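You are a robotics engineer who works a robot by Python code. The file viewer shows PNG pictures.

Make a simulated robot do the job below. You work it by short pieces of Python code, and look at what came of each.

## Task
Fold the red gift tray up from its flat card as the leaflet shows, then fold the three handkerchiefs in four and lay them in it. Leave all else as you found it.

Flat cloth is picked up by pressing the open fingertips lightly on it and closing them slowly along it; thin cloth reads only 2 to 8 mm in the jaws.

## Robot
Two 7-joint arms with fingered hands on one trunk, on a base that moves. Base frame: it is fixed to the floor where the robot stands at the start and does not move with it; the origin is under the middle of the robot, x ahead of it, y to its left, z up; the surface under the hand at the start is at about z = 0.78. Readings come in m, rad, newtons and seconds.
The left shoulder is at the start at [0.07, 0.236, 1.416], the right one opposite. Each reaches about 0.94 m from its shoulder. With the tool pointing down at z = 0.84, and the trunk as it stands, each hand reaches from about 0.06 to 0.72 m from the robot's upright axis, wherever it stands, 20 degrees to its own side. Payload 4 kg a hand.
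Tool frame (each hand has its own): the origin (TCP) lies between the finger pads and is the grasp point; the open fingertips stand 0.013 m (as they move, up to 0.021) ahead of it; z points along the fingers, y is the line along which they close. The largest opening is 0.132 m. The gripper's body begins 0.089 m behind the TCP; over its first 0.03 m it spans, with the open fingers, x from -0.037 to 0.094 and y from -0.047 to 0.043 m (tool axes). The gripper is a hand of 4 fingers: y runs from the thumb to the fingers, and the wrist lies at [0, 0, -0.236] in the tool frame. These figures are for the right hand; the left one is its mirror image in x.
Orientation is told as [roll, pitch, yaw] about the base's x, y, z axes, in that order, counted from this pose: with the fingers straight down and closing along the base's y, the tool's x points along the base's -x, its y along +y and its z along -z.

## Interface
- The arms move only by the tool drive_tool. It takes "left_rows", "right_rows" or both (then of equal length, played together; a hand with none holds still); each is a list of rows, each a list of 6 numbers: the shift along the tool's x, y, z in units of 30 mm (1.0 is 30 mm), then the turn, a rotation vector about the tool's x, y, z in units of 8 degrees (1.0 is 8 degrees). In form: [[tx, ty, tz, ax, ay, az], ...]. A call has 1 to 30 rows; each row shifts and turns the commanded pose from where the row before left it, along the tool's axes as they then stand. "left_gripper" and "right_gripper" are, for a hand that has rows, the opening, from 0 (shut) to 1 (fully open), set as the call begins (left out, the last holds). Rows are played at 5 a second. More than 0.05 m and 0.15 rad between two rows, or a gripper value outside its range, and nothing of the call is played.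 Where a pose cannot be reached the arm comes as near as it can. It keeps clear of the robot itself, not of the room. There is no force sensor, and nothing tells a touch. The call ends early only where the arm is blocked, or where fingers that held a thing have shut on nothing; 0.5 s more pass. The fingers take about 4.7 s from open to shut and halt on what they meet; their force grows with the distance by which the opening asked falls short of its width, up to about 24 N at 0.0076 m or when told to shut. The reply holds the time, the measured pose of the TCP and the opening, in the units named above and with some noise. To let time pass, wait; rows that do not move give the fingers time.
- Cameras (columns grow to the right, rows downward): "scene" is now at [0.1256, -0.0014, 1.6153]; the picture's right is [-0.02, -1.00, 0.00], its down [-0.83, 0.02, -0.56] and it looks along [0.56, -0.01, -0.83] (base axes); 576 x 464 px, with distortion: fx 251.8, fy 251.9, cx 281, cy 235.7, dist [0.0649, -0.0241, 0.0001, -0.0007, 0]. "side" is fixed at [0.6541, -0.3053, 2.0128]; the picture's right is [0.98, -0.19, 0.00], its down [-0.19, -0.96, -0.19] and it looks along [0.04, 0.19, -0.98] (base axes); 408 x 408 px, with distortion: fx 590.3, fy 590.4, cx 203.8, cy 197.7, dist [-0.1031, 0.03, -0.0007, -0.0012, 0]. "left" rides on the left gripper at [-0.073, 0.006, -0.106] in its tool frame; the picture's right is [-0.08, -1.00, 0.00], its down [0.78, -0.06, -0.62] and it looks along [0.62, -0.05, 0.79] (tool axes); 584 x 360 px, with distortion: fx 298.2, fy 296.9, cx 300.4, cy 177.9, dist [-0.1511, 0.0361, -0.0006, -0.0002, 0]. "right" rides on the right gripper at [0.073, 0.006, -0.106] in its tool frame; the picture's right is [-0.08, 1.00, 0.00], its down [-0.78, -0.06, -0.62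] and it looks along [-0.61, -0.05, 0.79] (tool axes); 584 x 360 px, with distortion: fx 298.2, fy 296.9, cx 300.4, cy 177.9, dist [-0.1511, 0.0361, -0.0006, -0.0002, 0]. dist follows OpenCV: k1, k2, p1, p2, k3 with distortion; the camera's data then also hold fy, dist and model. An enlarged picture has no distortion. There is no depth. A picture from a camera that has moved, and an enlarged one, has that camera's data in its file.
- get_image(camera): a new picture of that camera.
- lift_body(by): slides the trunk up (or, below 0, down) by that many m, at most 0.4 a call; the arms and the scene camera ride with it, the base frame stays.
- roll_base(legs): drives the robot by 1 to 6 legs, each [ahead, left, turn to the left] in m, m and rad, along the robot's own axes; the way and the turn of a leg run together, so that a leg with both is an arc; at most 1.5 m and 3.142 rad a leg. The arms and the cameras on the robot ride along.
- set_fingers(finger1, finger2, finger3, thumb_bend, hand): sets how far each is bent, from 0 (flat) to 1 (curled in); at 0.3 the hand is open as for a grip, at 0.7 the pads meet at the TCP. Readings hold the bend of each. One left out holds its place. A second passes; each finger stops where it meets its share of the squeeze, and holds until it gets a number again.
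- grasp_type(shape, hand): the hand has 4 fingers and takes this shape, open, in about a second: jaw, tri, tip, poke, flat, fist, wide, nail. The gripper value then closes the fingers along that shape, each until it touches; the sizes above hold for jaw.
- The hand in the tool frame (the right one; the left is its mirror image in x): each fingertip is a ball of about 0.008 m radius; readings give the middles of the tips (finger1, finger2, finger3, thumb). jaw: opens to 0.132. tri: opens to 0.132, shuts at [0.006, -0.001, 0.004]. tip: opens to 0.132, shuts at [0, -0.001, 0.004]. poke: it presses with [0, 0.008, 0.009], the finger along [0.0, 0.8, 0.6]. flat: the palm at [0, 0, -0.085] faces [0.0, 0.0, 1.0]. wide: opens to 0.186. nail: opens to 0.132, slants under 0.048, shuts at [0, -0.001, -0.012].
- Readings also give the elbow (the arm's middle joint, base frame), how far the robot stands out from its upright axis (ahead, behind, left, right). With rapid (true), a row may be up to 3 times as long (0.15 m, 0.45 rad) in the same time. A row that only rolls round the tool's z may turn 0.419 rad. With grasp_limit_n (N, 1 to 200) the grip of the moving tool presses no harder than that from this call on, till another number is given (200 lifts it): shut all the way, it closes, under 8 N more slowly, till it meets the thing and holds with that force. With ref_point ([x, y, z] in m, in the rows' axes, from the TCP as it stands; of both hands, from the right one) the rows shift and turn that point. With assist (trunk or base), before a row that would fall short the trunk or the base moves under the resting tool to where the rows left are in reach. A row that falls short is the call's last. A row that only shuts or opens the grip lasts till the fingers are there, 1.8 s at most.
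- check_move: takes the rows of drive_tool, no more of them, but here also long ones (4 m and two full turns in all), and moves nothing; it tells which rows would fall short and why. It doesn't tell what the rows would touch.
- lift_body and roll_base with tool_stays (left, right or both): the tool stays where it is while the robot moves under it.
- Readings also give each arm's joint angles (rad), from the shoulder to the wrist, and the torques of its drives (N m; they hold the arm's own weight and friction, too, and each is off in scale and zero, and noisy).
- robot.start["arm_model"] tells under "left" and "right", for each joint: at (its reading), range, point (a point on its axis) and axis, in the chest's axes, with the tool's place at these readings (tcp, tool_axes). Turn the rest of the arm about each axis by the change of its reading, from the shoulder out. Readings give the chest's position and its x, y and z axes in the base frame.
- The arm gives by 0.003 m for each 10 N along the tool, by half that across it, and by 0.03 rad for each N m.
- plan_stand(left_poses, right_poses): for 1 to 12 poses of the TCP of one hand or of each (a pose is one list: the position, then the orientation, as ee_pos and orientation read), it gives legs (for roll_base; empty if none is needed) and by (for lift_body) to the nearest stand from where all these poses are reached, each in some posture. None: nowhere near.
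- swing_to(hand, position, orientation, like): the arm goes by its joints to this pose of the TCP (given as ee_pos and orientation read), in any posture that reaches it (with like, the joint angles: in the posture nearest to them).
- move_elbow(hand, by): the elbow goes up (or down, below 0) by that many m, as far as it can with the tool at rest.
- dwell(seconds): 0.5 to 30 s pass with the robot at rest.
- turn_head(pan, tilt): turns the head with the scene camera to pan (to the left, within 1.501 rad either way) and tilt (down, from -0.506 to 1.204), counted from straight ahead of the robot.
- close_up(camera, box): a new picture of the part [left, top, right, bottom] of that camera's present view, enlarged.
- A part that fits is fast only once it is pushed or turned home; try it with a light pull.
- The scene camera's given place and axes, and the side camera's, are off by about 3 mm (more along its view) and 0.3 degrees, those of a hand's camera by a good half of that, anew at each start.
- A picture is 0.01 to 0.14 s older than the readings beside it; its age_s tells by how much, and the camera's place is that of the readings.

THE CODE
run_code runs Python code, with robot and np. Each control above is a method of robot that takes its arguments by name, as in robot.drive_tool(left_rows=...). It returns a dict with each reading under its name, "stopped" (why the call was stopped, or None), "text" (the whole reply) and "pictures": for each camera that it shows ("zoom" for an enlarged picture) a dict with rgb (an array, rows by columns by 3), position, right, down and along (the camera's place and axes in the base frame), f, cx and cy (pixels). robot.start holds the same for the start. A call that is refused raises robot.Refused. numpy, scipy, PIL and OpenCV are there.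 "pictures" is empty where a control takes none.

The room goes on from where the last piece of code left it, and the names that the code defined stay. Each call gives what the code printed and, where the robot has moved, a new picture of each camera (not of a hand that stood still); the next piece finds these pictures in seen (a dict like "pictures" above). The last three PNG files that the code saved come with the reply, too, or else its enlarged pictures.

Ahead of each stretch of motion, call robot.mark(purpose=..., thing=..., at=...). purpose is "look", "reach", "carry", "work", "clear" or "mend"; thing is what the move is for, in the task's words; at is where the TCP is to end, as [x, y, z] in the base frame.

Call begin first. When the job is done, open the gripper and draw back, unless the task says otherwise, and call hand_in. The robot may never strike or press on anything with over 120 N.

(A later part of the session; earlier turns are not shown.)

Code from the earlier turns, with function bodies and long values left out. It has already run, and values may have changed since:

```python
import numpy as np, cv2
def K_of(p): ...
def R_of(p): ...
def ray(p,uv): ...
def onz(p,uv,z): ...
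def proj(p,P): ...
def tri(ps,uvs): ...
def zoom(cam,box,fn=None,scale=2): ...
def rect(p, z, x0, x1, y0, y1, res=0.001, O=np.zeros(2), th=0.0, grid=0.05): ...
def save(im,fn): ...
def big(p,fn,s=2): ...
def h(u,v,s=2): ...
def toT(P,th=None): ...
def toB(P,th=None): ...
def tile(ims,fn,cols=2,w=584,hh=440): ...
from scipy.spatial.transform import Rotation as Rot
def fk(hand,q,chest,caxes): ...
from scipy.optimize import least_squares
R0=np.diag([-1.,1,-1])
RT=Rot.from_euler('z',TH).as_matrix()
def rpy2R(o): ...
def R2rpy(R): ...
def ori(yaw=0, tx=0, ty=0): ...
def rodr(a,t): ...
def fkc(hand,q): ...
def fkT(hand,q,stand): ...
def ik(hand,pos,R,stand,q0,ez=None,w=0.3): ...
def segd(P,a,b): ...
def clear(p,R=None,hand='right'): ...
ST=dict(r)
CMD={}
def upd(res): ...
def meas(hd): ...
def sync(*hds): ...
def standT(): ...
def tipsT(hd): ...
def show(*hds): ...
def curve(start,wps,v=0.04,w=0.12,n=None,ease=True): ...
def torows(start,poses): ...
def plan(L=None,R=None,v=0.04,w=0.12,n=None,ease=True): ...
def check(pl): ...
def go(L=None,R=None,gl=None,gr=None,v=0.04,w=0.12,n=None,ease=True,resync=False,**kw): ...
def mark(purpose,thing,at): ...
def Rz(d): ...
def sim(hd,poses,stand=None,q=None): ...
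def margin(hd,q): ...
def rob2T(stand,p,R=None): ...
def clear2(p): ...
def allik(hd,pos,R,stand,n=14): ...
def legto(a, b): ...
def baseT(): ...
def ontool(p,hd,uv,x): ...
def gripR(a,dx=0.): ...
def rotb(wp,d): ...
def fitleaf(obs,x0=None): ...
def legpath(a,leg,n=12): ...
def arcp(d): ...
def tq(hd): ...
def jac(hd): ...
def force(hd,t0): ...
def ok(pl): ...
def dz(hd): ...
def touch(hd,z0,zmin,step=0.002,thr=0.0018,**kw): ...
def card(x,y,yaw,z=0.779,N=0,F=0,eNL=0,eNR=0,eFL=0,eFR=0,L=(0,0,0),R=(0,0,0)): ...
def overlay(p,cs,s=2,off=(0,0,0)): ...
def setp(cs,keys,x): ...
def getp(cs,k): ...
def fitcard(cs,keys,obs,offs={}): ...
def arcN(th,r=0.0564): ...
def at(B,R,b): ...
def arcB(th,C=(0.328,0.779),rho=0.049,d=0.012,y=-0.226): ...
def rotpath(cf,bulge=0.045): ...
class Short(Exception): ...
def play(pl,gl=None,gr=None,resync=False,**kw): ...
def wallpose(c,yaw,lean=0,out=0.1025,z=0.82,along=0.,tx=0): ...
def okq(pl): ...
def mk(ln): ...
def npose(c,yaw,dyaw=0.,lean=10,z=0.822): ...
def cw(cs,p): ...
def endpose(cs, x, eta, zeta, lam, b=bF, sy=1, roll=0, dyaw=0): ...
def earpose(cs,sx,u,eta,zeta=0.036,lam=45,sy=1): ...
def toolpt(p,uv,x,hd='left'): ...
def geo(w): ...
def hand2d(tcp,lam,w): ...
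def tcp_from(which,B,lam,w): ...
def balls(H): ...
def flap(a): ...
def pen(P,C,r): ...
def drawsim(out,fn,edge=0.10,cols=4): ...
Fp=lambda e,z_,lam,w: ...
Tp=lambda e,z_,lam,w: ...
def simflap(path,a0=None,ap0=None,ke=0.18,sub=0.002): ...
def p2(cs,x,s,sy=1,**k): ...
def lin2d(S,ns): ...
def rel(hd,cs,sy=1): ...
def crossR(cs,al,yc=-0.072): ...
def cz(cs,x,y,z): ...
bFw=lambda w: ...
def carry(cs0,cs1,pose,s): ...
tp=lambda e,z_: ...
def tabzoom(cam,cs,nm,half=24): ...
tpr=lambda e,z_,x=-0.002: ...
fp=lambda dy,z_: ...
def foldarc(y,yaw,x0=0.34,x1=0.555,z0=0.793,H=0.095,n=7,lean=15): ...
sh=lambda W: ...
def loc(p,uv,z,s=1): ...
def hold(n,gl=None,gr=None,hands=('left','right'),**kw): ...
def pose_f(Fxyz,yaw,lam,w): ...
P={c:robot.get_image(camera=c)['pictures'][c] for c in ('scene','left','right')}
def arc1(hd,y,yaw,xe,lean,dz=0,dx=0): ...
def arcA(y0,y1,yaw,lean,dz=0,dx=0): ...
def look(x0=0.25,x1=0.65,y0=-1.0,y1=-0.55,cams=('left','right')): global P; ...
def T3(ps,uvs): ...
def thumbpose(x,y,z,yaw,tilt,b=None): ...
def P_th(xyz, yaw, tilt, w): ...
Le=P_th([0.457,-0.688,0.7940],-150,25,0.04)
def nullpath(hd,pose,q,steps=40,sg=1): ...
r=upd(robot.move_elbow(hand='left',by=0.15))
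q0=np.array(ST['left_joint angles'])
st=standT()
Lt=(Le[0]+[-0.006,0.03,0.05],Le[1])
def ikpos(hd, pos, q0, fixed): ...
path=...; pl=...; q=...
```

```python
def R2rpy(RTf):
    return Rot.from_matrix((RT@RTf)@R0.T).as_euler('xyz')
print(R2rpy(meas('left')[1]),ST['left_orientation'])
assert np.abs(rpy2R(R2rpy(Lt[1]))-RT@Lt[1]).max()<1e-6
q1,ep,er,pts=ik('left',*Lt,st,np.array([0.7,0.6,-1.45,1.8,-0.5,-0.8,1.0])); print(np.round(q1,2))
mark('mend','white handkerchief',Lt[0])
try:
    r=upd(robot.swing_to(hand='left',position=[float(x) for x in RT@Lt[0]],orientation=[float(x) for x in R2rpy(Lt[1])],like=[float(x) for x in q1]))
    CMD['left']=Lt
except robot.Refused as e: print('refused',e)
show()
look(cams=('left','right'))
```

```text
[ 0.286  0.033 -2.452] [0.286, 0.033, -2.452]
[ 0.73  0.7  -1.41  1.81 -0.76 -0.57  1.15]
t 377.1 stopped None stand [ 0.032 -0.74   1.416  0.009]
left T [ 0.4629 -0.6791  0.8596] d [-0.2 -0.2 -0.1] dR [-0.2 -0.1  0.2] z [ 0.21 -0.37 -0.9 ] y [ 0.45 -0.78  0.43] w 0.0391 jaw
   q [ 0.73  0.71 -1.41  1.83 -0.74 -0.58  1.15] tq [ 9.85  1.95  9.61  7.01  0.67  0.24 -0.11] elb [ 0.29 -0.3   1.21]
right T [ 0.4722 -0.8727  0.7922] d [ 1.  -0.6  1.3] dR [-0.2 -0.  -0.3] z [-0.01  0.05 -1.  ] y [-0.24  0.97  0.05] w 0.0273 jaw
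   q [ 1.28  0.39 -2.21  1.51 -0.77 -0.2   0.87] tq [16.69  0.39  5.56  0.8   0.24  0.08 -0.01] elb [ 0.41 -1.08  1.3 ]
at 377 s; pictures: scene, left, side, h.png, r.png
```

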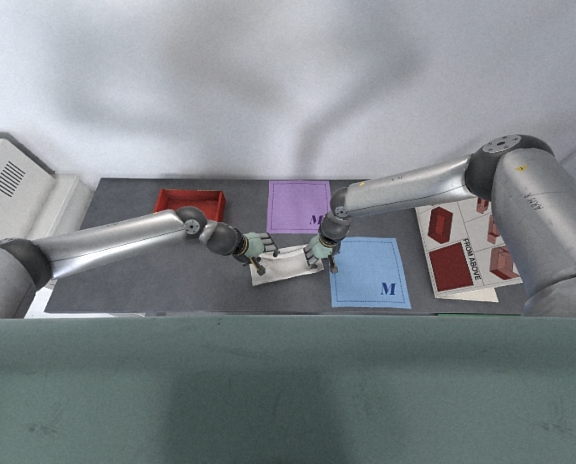

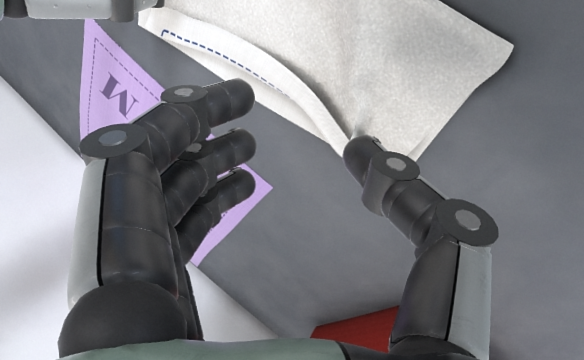

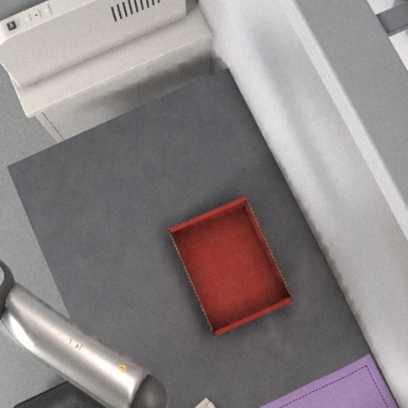

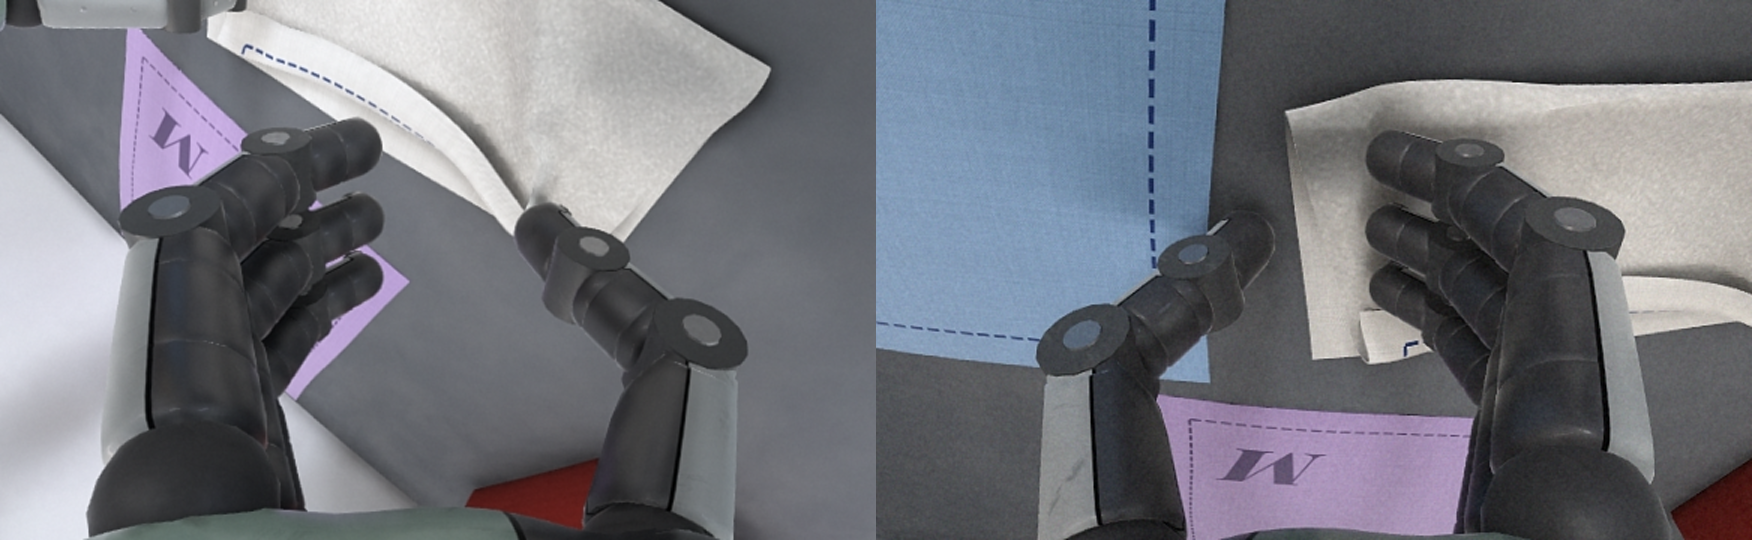

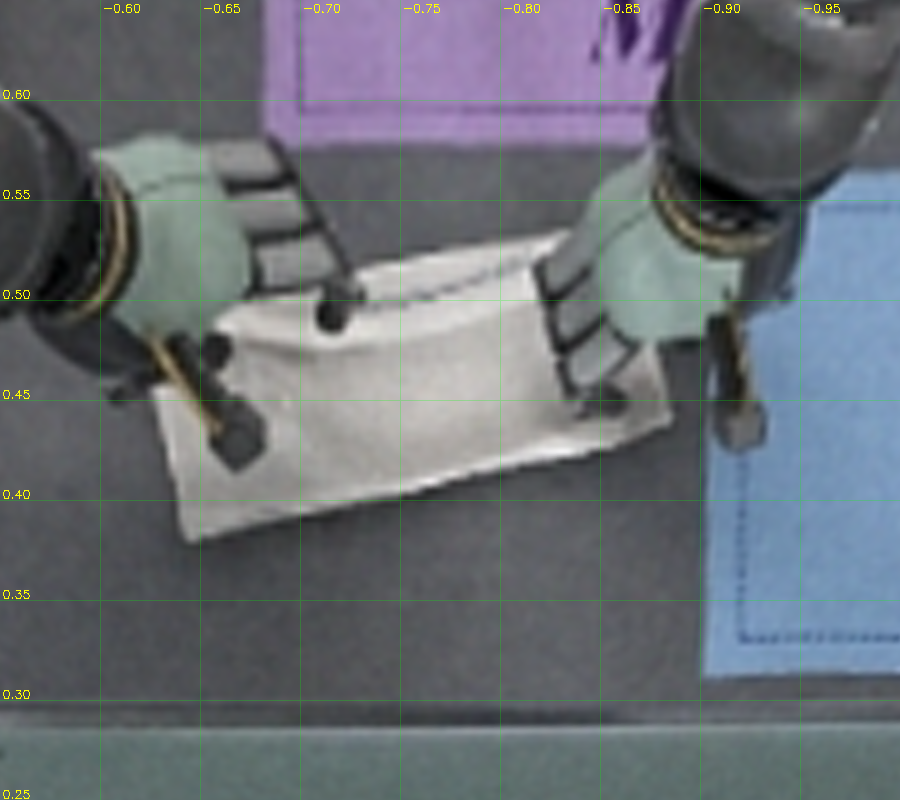

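```python
Le=P_th([0.457,-0.686,0.7942],-150,25,0.04)
a=curve(CMD['left'],[Le],v=0.018)
b=curve(Le,[P_th([0.490,-0.695,0.7938],-150,25,0.04),P_th([0.508,-0.712,0.7938],-150,25,0.04)],v=0.008)
pl={'left':a+b}; print(len(pl['left']),okq(pl))
mark('mend','white handkerchief',b[-1][0])
play(pl)
show('left'); print(np.round(tipsT('left'),4))
look(cams=('left','right'))
```

```text
14 (True, '')
t 380.1 stopped None stand [ 0.032 -0.741  1.416  0.009]
left T [ 0.52   -0.7333  0.8091] d [-0.1 -0.4 -0.4] dR [-0.2 -0.   0.1] z [ 0.21 -0.37 -0.9 ] y [ 0.45 -0.78  0.43] w 0.0391 jaw
   q [ 0.74  0.46 -1.4   1.46 -0.69 -0.51  1.03] tq [11.21  0.52  9.44  7.7   0.66  0.35 -0.05] elb [ 0.32 -0.38  1.18]
[[ 0.5142 -0.7683  0.8159]
 [ 0.5333 -0.7557  0.8161]
 [ 0.5541 -0.7448  0.8164]
 [ 0.508  -0.7118  0.7934]]
at 380 s; pictures: scene, left, side, h.png, r.png
```

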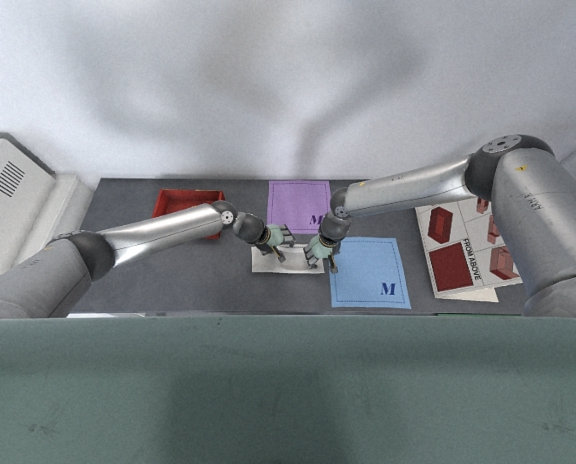

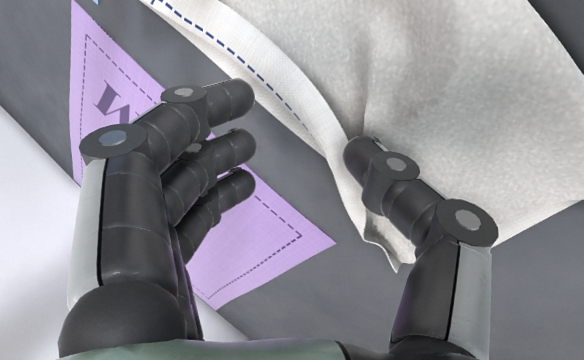

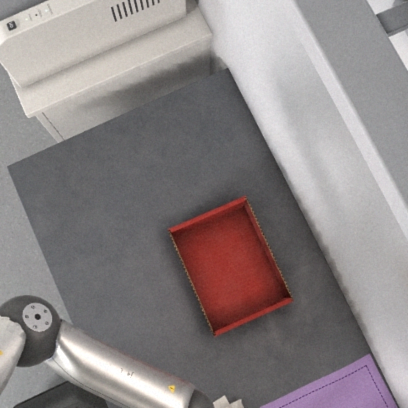

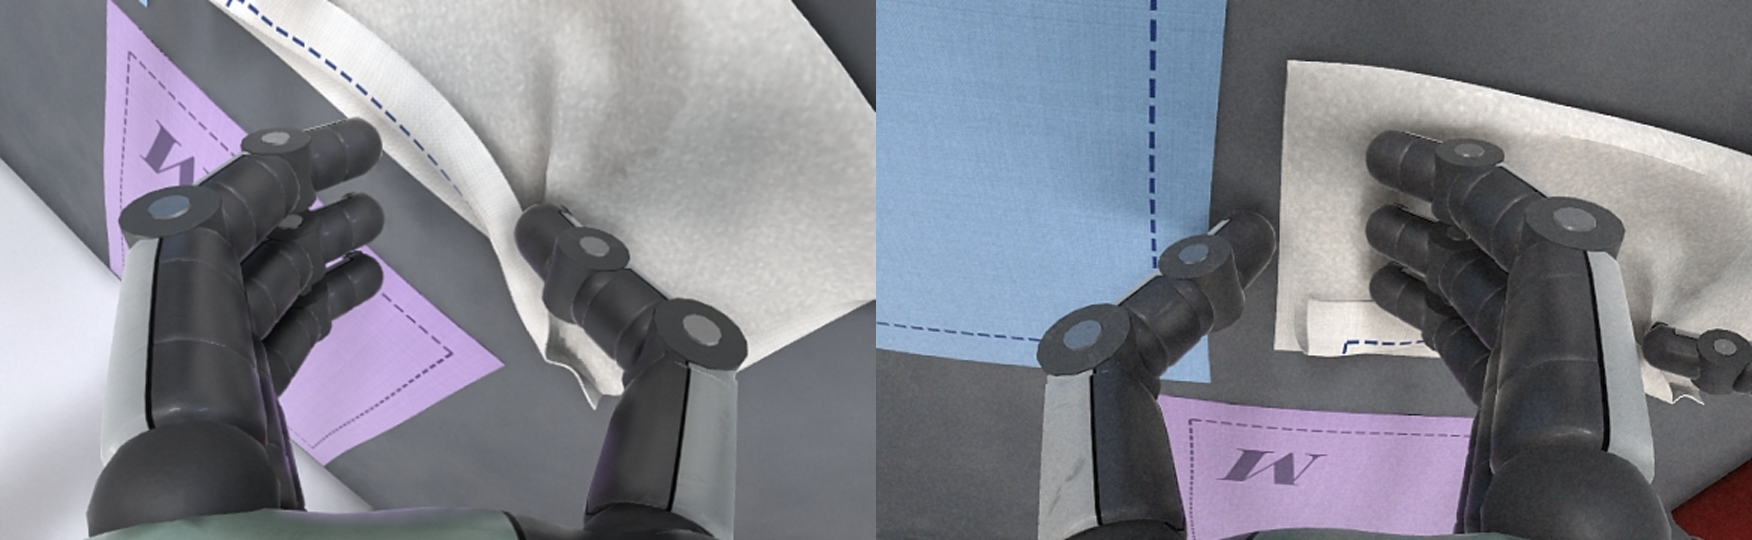

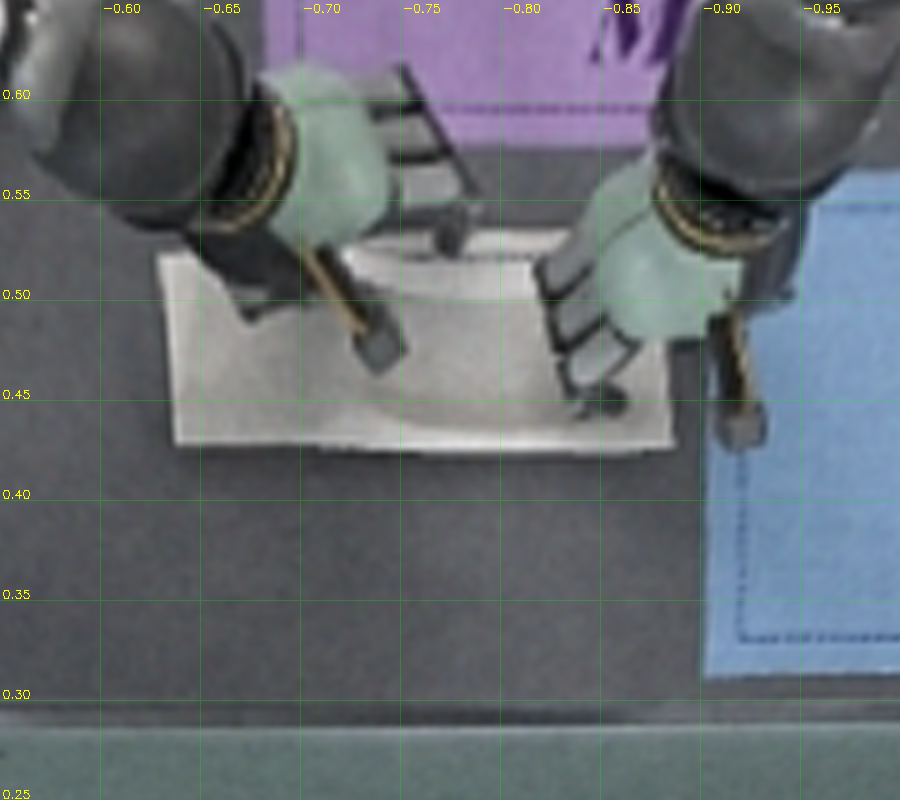

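```python
t0=tq('right')
Rh2=pose_f([0.466,-0.8515,0.7848],14,1,0.027)
b=curve(CMD['left'],[P_th([0.517,-0.730,0.7935],-150,25,0.04),P_th([0.528,-0.762,0.7935],-150,25,0.04)],v=0.008)
pl={'left':[CMD['left']]*2+b,'right':[Rh2]*(len(b)+2)}; print(len(pl['left']),okq(pl))
mark('mend','white handkerchief',b[-1][0])
play(pl)
show(); print(np.round(tipsT('left'),4),np.round(tipsT('right'),4),force('right',t0))
look(cams=('left','right'))
```

```text
10 (True, '')
t 382.6 stopped None stand [ 0.032 -0.741  1.417  0.009]
left T [ 0.5404 -0.7832  0.8085] d [ 0.3 -0.3 -0.7] dR [-0.2 -0.1  0.1] z [ 0.21 -0.37 -0.9 ] y [ 0.45 -0.78  0.43] w 0.0391 jaw
   q [ 0.78  0.32 -1.42  1.31 -0.7  -0.51  1.04] tq [11.41 -1.46  9.24  7.17  0.71  0.34 -0.07] elb [ 0.34 -0.43  1.18]
right T [ 0.4721 -0.8724  0.7913] d [ 1.  -0.5  1.9] dR [ 0.1 -0.1  0. ] z [-0.    0.02 -1.  ] y [-0.24  0.97  0.02] w 0.027 jaw
   q [ 1.27  0.36 -2.21  1.5  -0.79 -0.22  0.89] tq [15.97  0.08  4.98  0.7   0.24  0.06 -0.01] elb [ 0.41 -1.08  1.3 ]
[[ 0.5346 -0.8183  0.8152]
 [ 0.5536 -0.8057  0.8155]
 [ 0.5745 -0.7948  0.8158]
 [ 0.5284 -0.7618  0.7928]] [[ 0.4451 -0.8573  0.7867]
 [ 0.4676 -0.8527  0.7865]
 [ 0.4892 -0.8465  0.7867]
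 [ 0.4777 -0.8946  0.7873]] [-0.0422 -0.2977  2.3527]
at 383 s; pictures: scene, left, side, h.png, r.png
```

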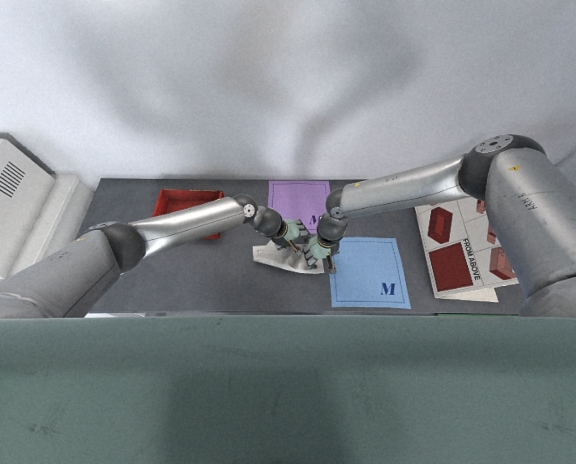

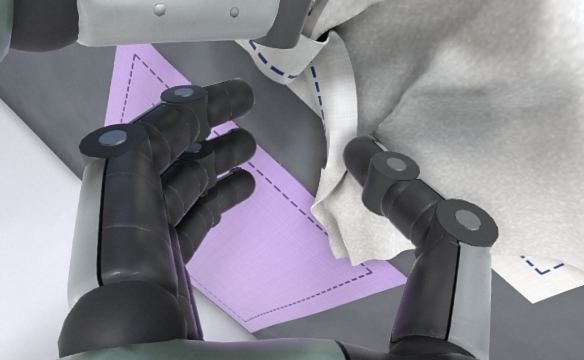

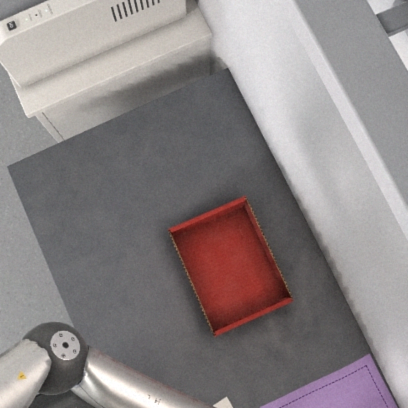

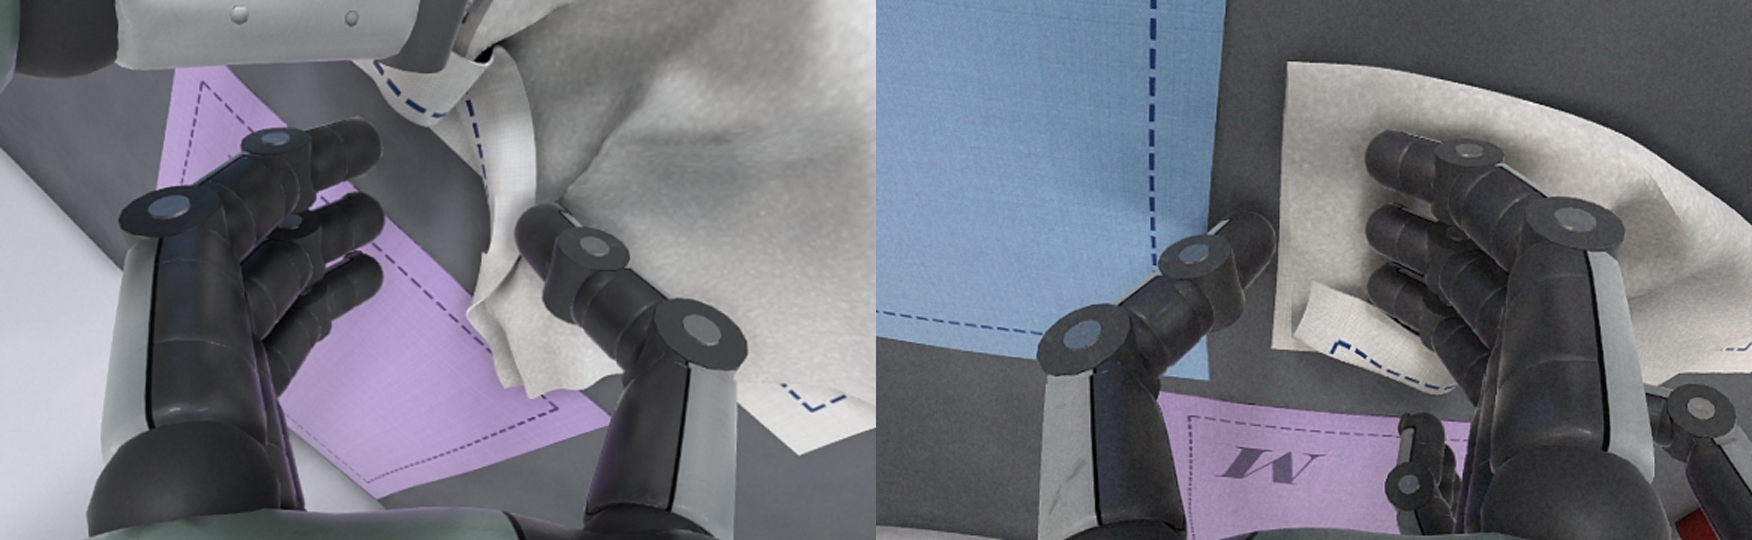

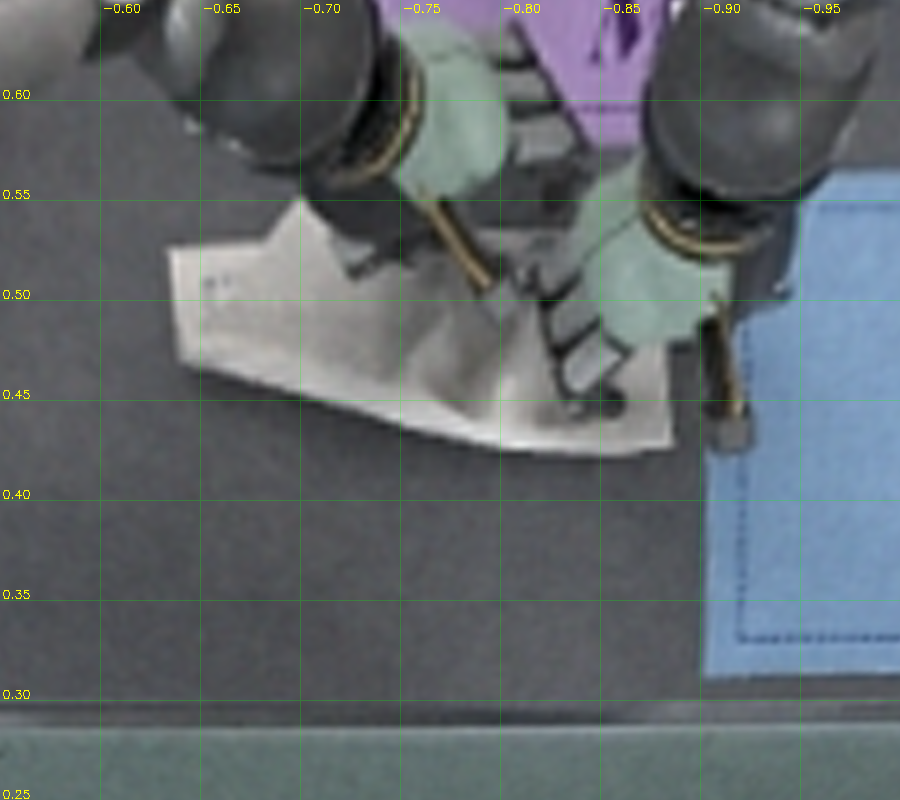

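```python
z=zoom('scene',(240,220,340,290),'z.png',2)
big(P['left'],'l.png',2)
```

```text
at 383 s; pictures: z.png, l.png
```

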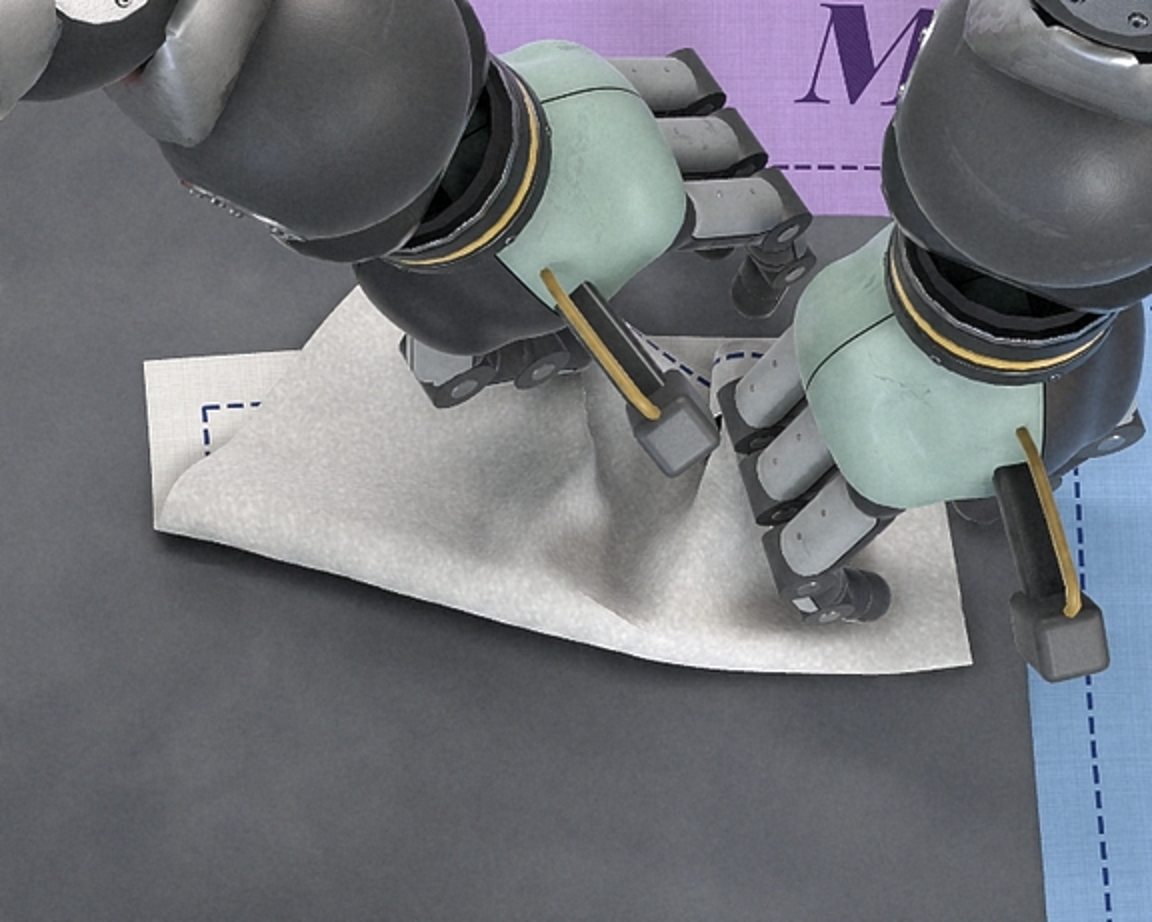

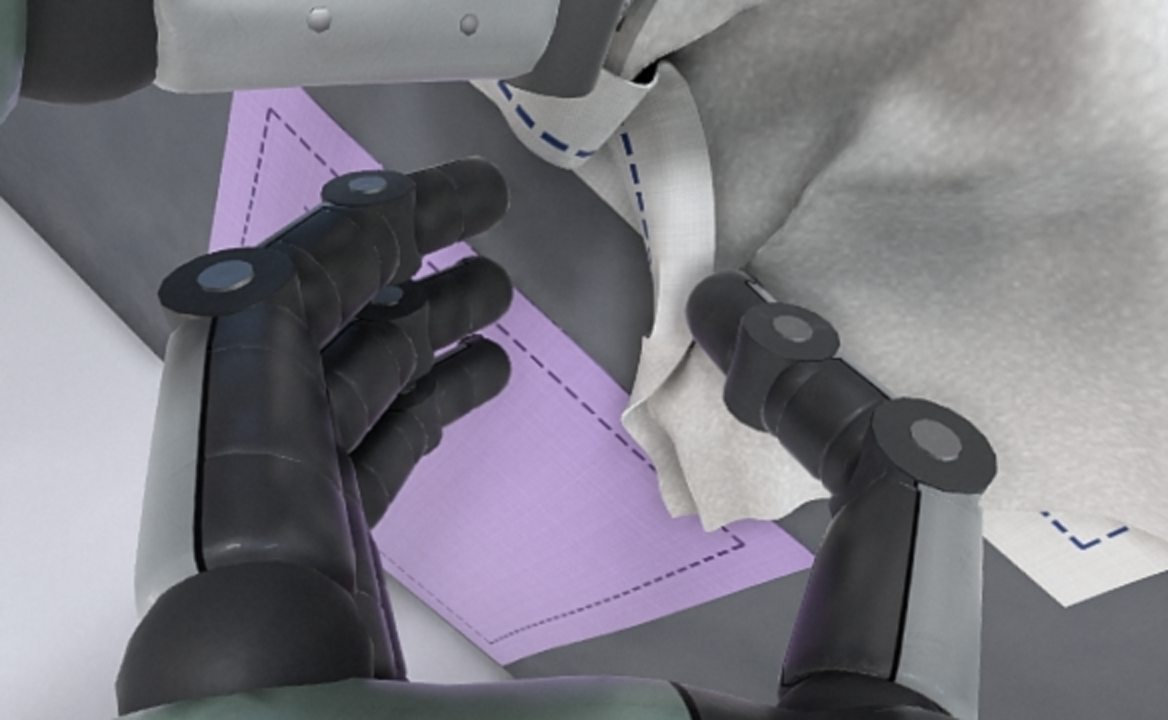

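```python
b=curve(CMD['left'],[P_th([0.517,-0.730,0.7932],-150,25,0.04),P_th([0.503,-0.705,0.7932],-150,25,0.04)],v=0.008)
mark('mend','white handkerchief',b[-1][0])
play({'left':b})
show('left'); print(np.round(tipsT('left'),4))
look(cams=('left','right'))
```

```text
t 384.7 stopped None stand [ 0.032 -0.741  1.417  0.009]
left T [ 0.5157 -0.7261  0.8082] d [ 0.7 -0.2 -0.7] dR [-0.2 -0.1  0.1] z [ 0.21 -0.37 -0.9 ] y [ 0.45 -0.78  0.43] w 0.0391 jaw
   q [ 0.73  0.49 -1.41  1.48 -0.68 -0.51  1.02] tq [10.64  0.27  9.28  7.62  0.78  0.46 -0.09] elb [ 0.31 -0.37  1.18]
[[ 0.5099 -0.7612  0.8149]
 [ 0.529  -0.7486  0.8152]
 [ 0.5498 -0.7376  0.8155]
 [ 0.5038 -0.7046  0.7925]]
at 385 s; pictures: scene, left, side, h.png, r.png
```

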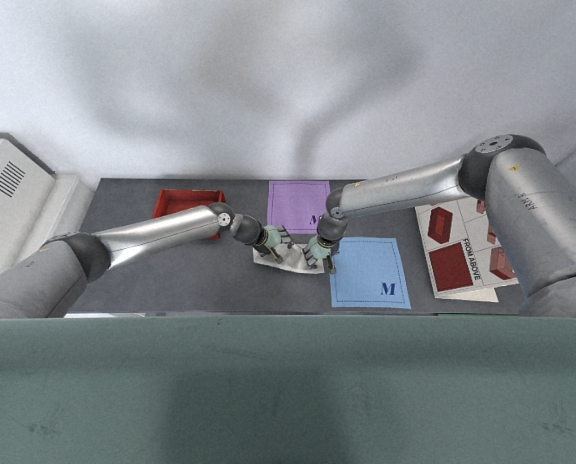

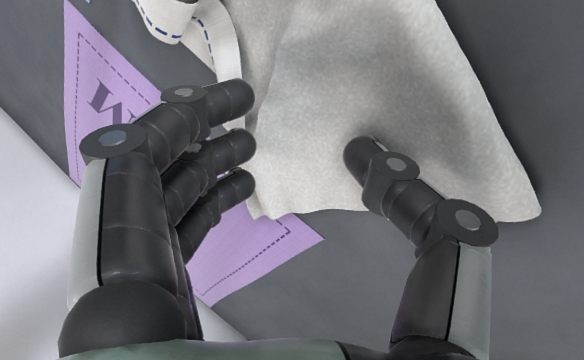

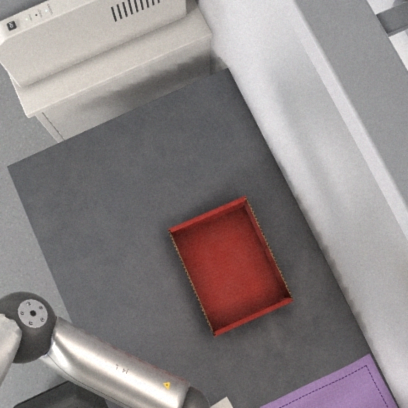

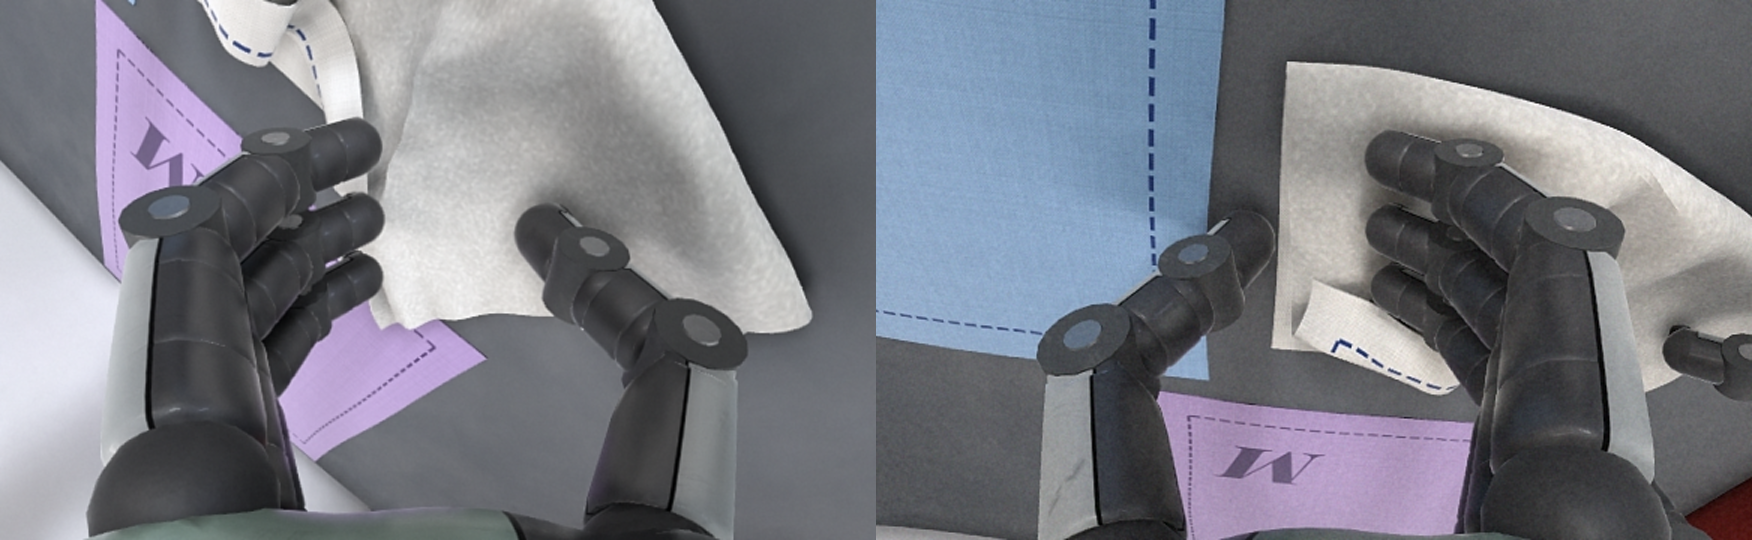

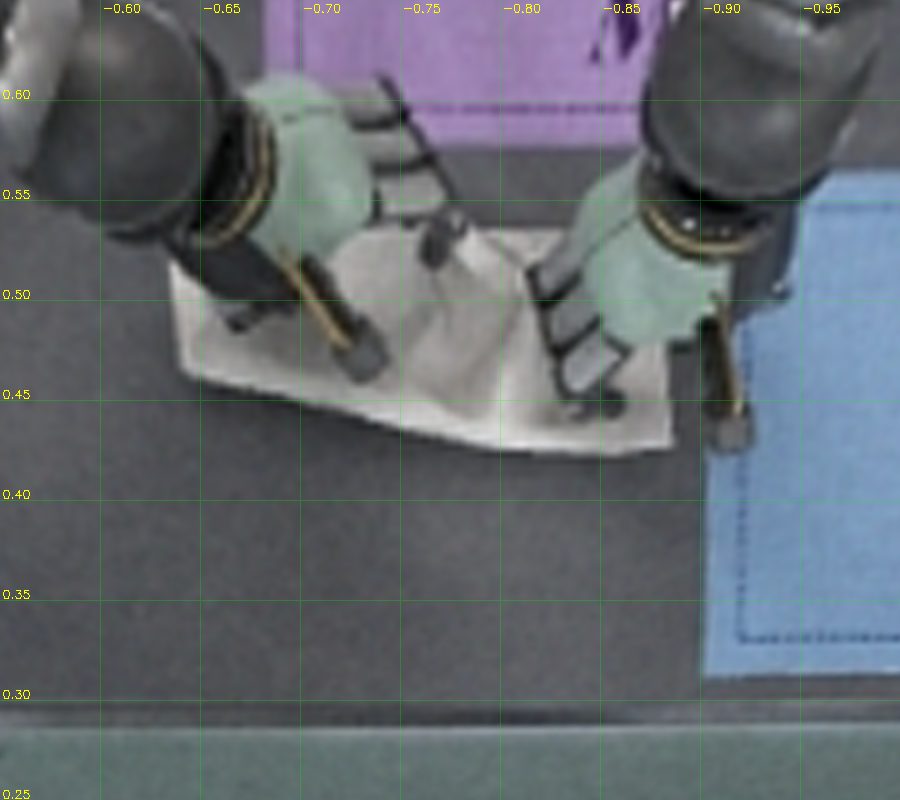

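```python
a=curve(CMD['left'],[P_th([0.520,-0.716,0.7945],-150,25,0.04)],n=2,ease=False)
mark('mend','white handkerchief',P_th([0.51,-0.662,0.789],-150,25,0.04)[0])
play({'left':a}); t0=tq('left')
go(L=[P_th([0.520,-0.716,0.7888],-150,25,0.04)],n=2,ease=False)
show('left'); print(np.round(tipsT('left')[3],4),force('left',t0))
p1=robot.get_image(camera='left')['pictures']['left']
go(L=[P_th([0.515,-0.688,0.7888],-150,25,0.04)],v=0.008,ease=False)
show('left'); print(np.round(tipsT('left')[3],4),force('left',t0))
look(cams=('left','right')); big(p1,'l.png',1.5)
```

```text
t 386.5 stopped None stand [ 0.032 -0.741  1.417  0.009]
left T [ 0.5323 -0.737   0.8052] d [ 0.2 -0.1  0.7] dR [-0.1 -0.   0.1] z [ 0.21 -0.37 -0.91] y [ 0.45 -0.78  0.42] w 0.0391 jaw
   q [ 0.76  0.43 -1.43  1.4  -0.69 -0.48  1.02] tq [10.67 -0.53  8.67  5.32  0.48  0.25 -0.06] elb [ 0.33 -0.39  1.18]
[ 0.5199 -0.7162  0.7907] [-1.6635  1.9054  5.1676]
t 387.8 stopped None stand [ 0.032 -0.741  1.417  0.009]
left T [ 0.5274 -0.7106  0.8051] d [ 0.4 -1.7  0.6] dR [-0.3 -0.1  0.1] z [ 0.21 -0.37 -0.9 ] y [ 0.45 -0.78  0.43] w 0.0394 jaw
   q [ 0.75  0.5  -1.42  1.44 -0.68 -0.46  1.  ] tq [10.04  2.4   7.65  3.61  0.13 -0.11 -0.08] elb [ 0.32 -0.36  1.19]
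[ 0.515  -0.6899  0.7905] [-1.7085 -1.0313  6.842 ]
at 388 s; pictures: scene, left, side, h.png, r.png, l.png
```

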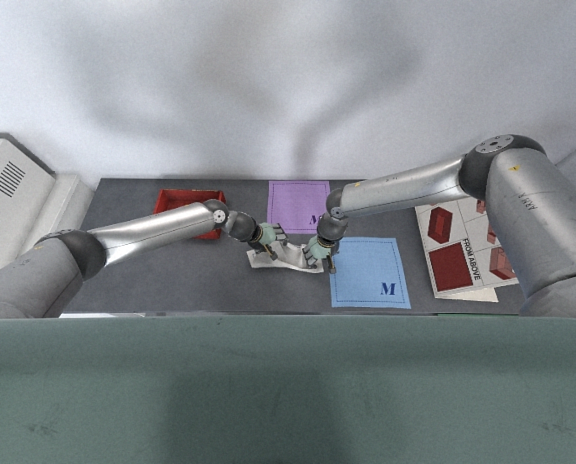

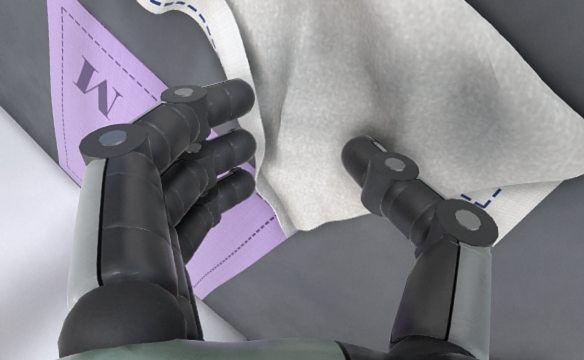

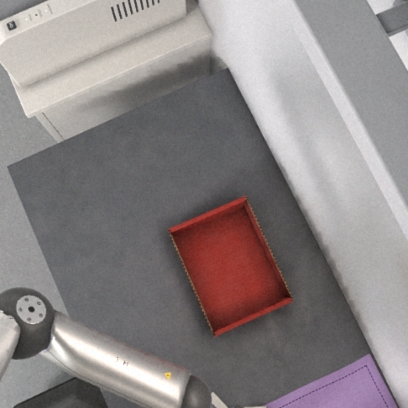

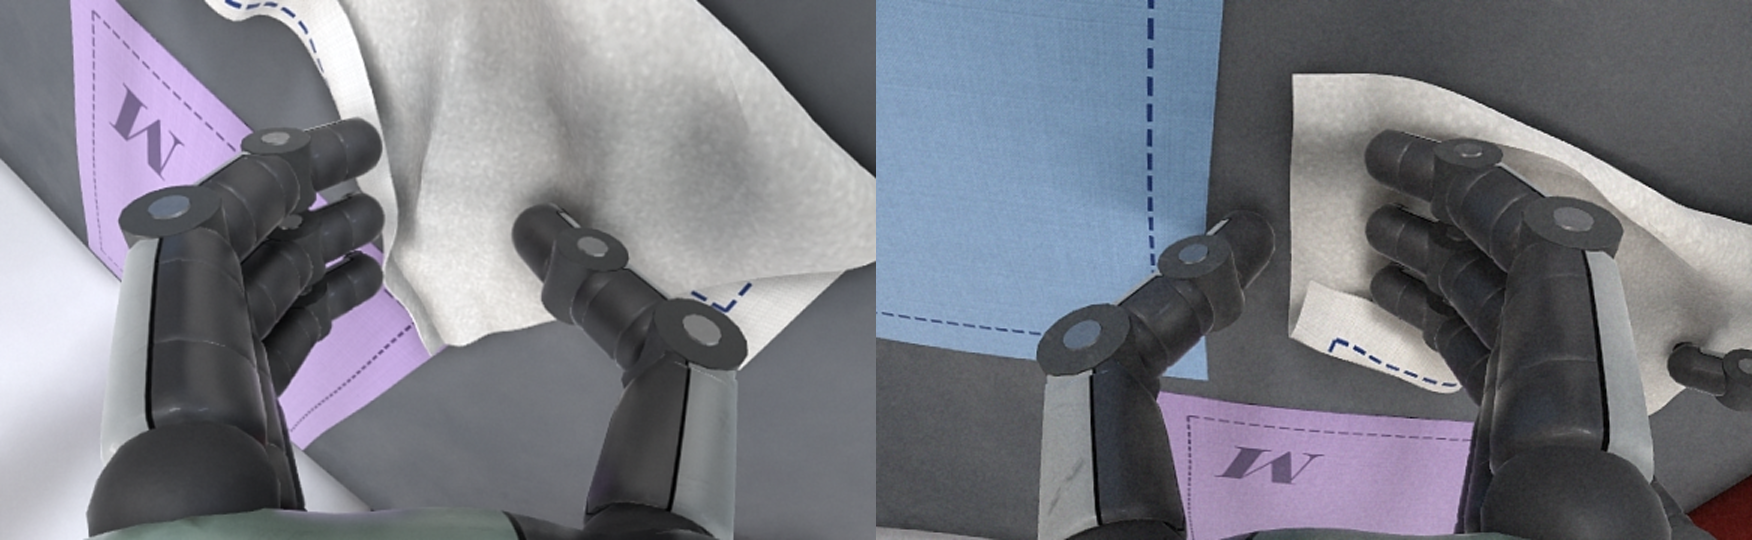

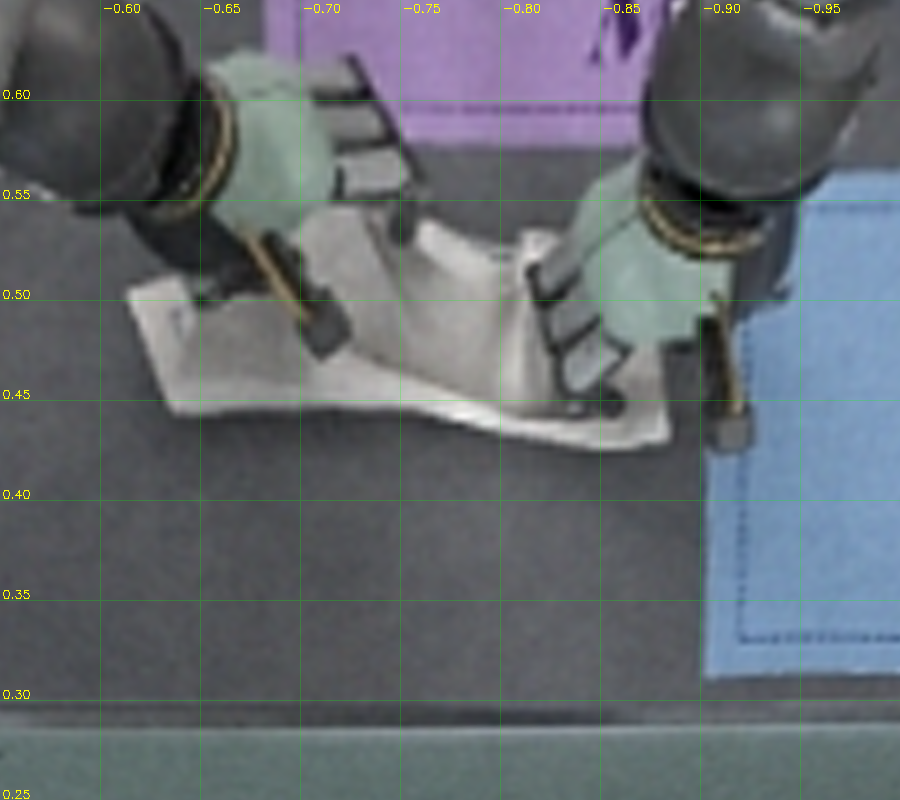

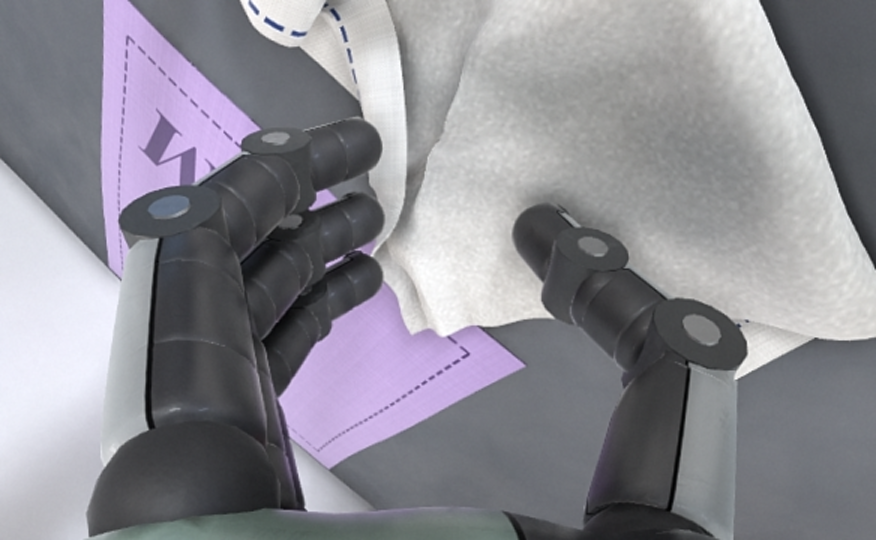

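```python
c=CMD['left']
W=[(c[0]+[0,0.002,0.018],c[1]),(np.array([0.535,-0.668,0.86]),ori(-160,0,3))]
mark('mend','white handkerchief',W[-1][0])
go(L=W,v=0.018,w=0.1)
show('left')
look(cams=('left','right')); z=zoom('scene',(235,220,335,290),'z.png',2)
```

```text
t 389.6 stopped None stand [ 0.033 -0.741  1.417  0.009]
left T [ 0.5348 -0.6678  0.8595] d [-0.2  0.2 -0.5] dR [-0.1  0.3  0. ] z [-0.   -0.05 -1.  ] y [ 0.34 -0.94  0.05] w 0.0403 jaw
   q [ 0.99  0.33 -1.42  1.3  -1.31 -0.47  1.18] tq [13.89 -1.18  9.94  4.73 -0.01  0.22 -0.23] elb [ 0.38 -0.42  1.23]
at 390 s; pictures: scene, left, side, h.png, r.png, z.png
```

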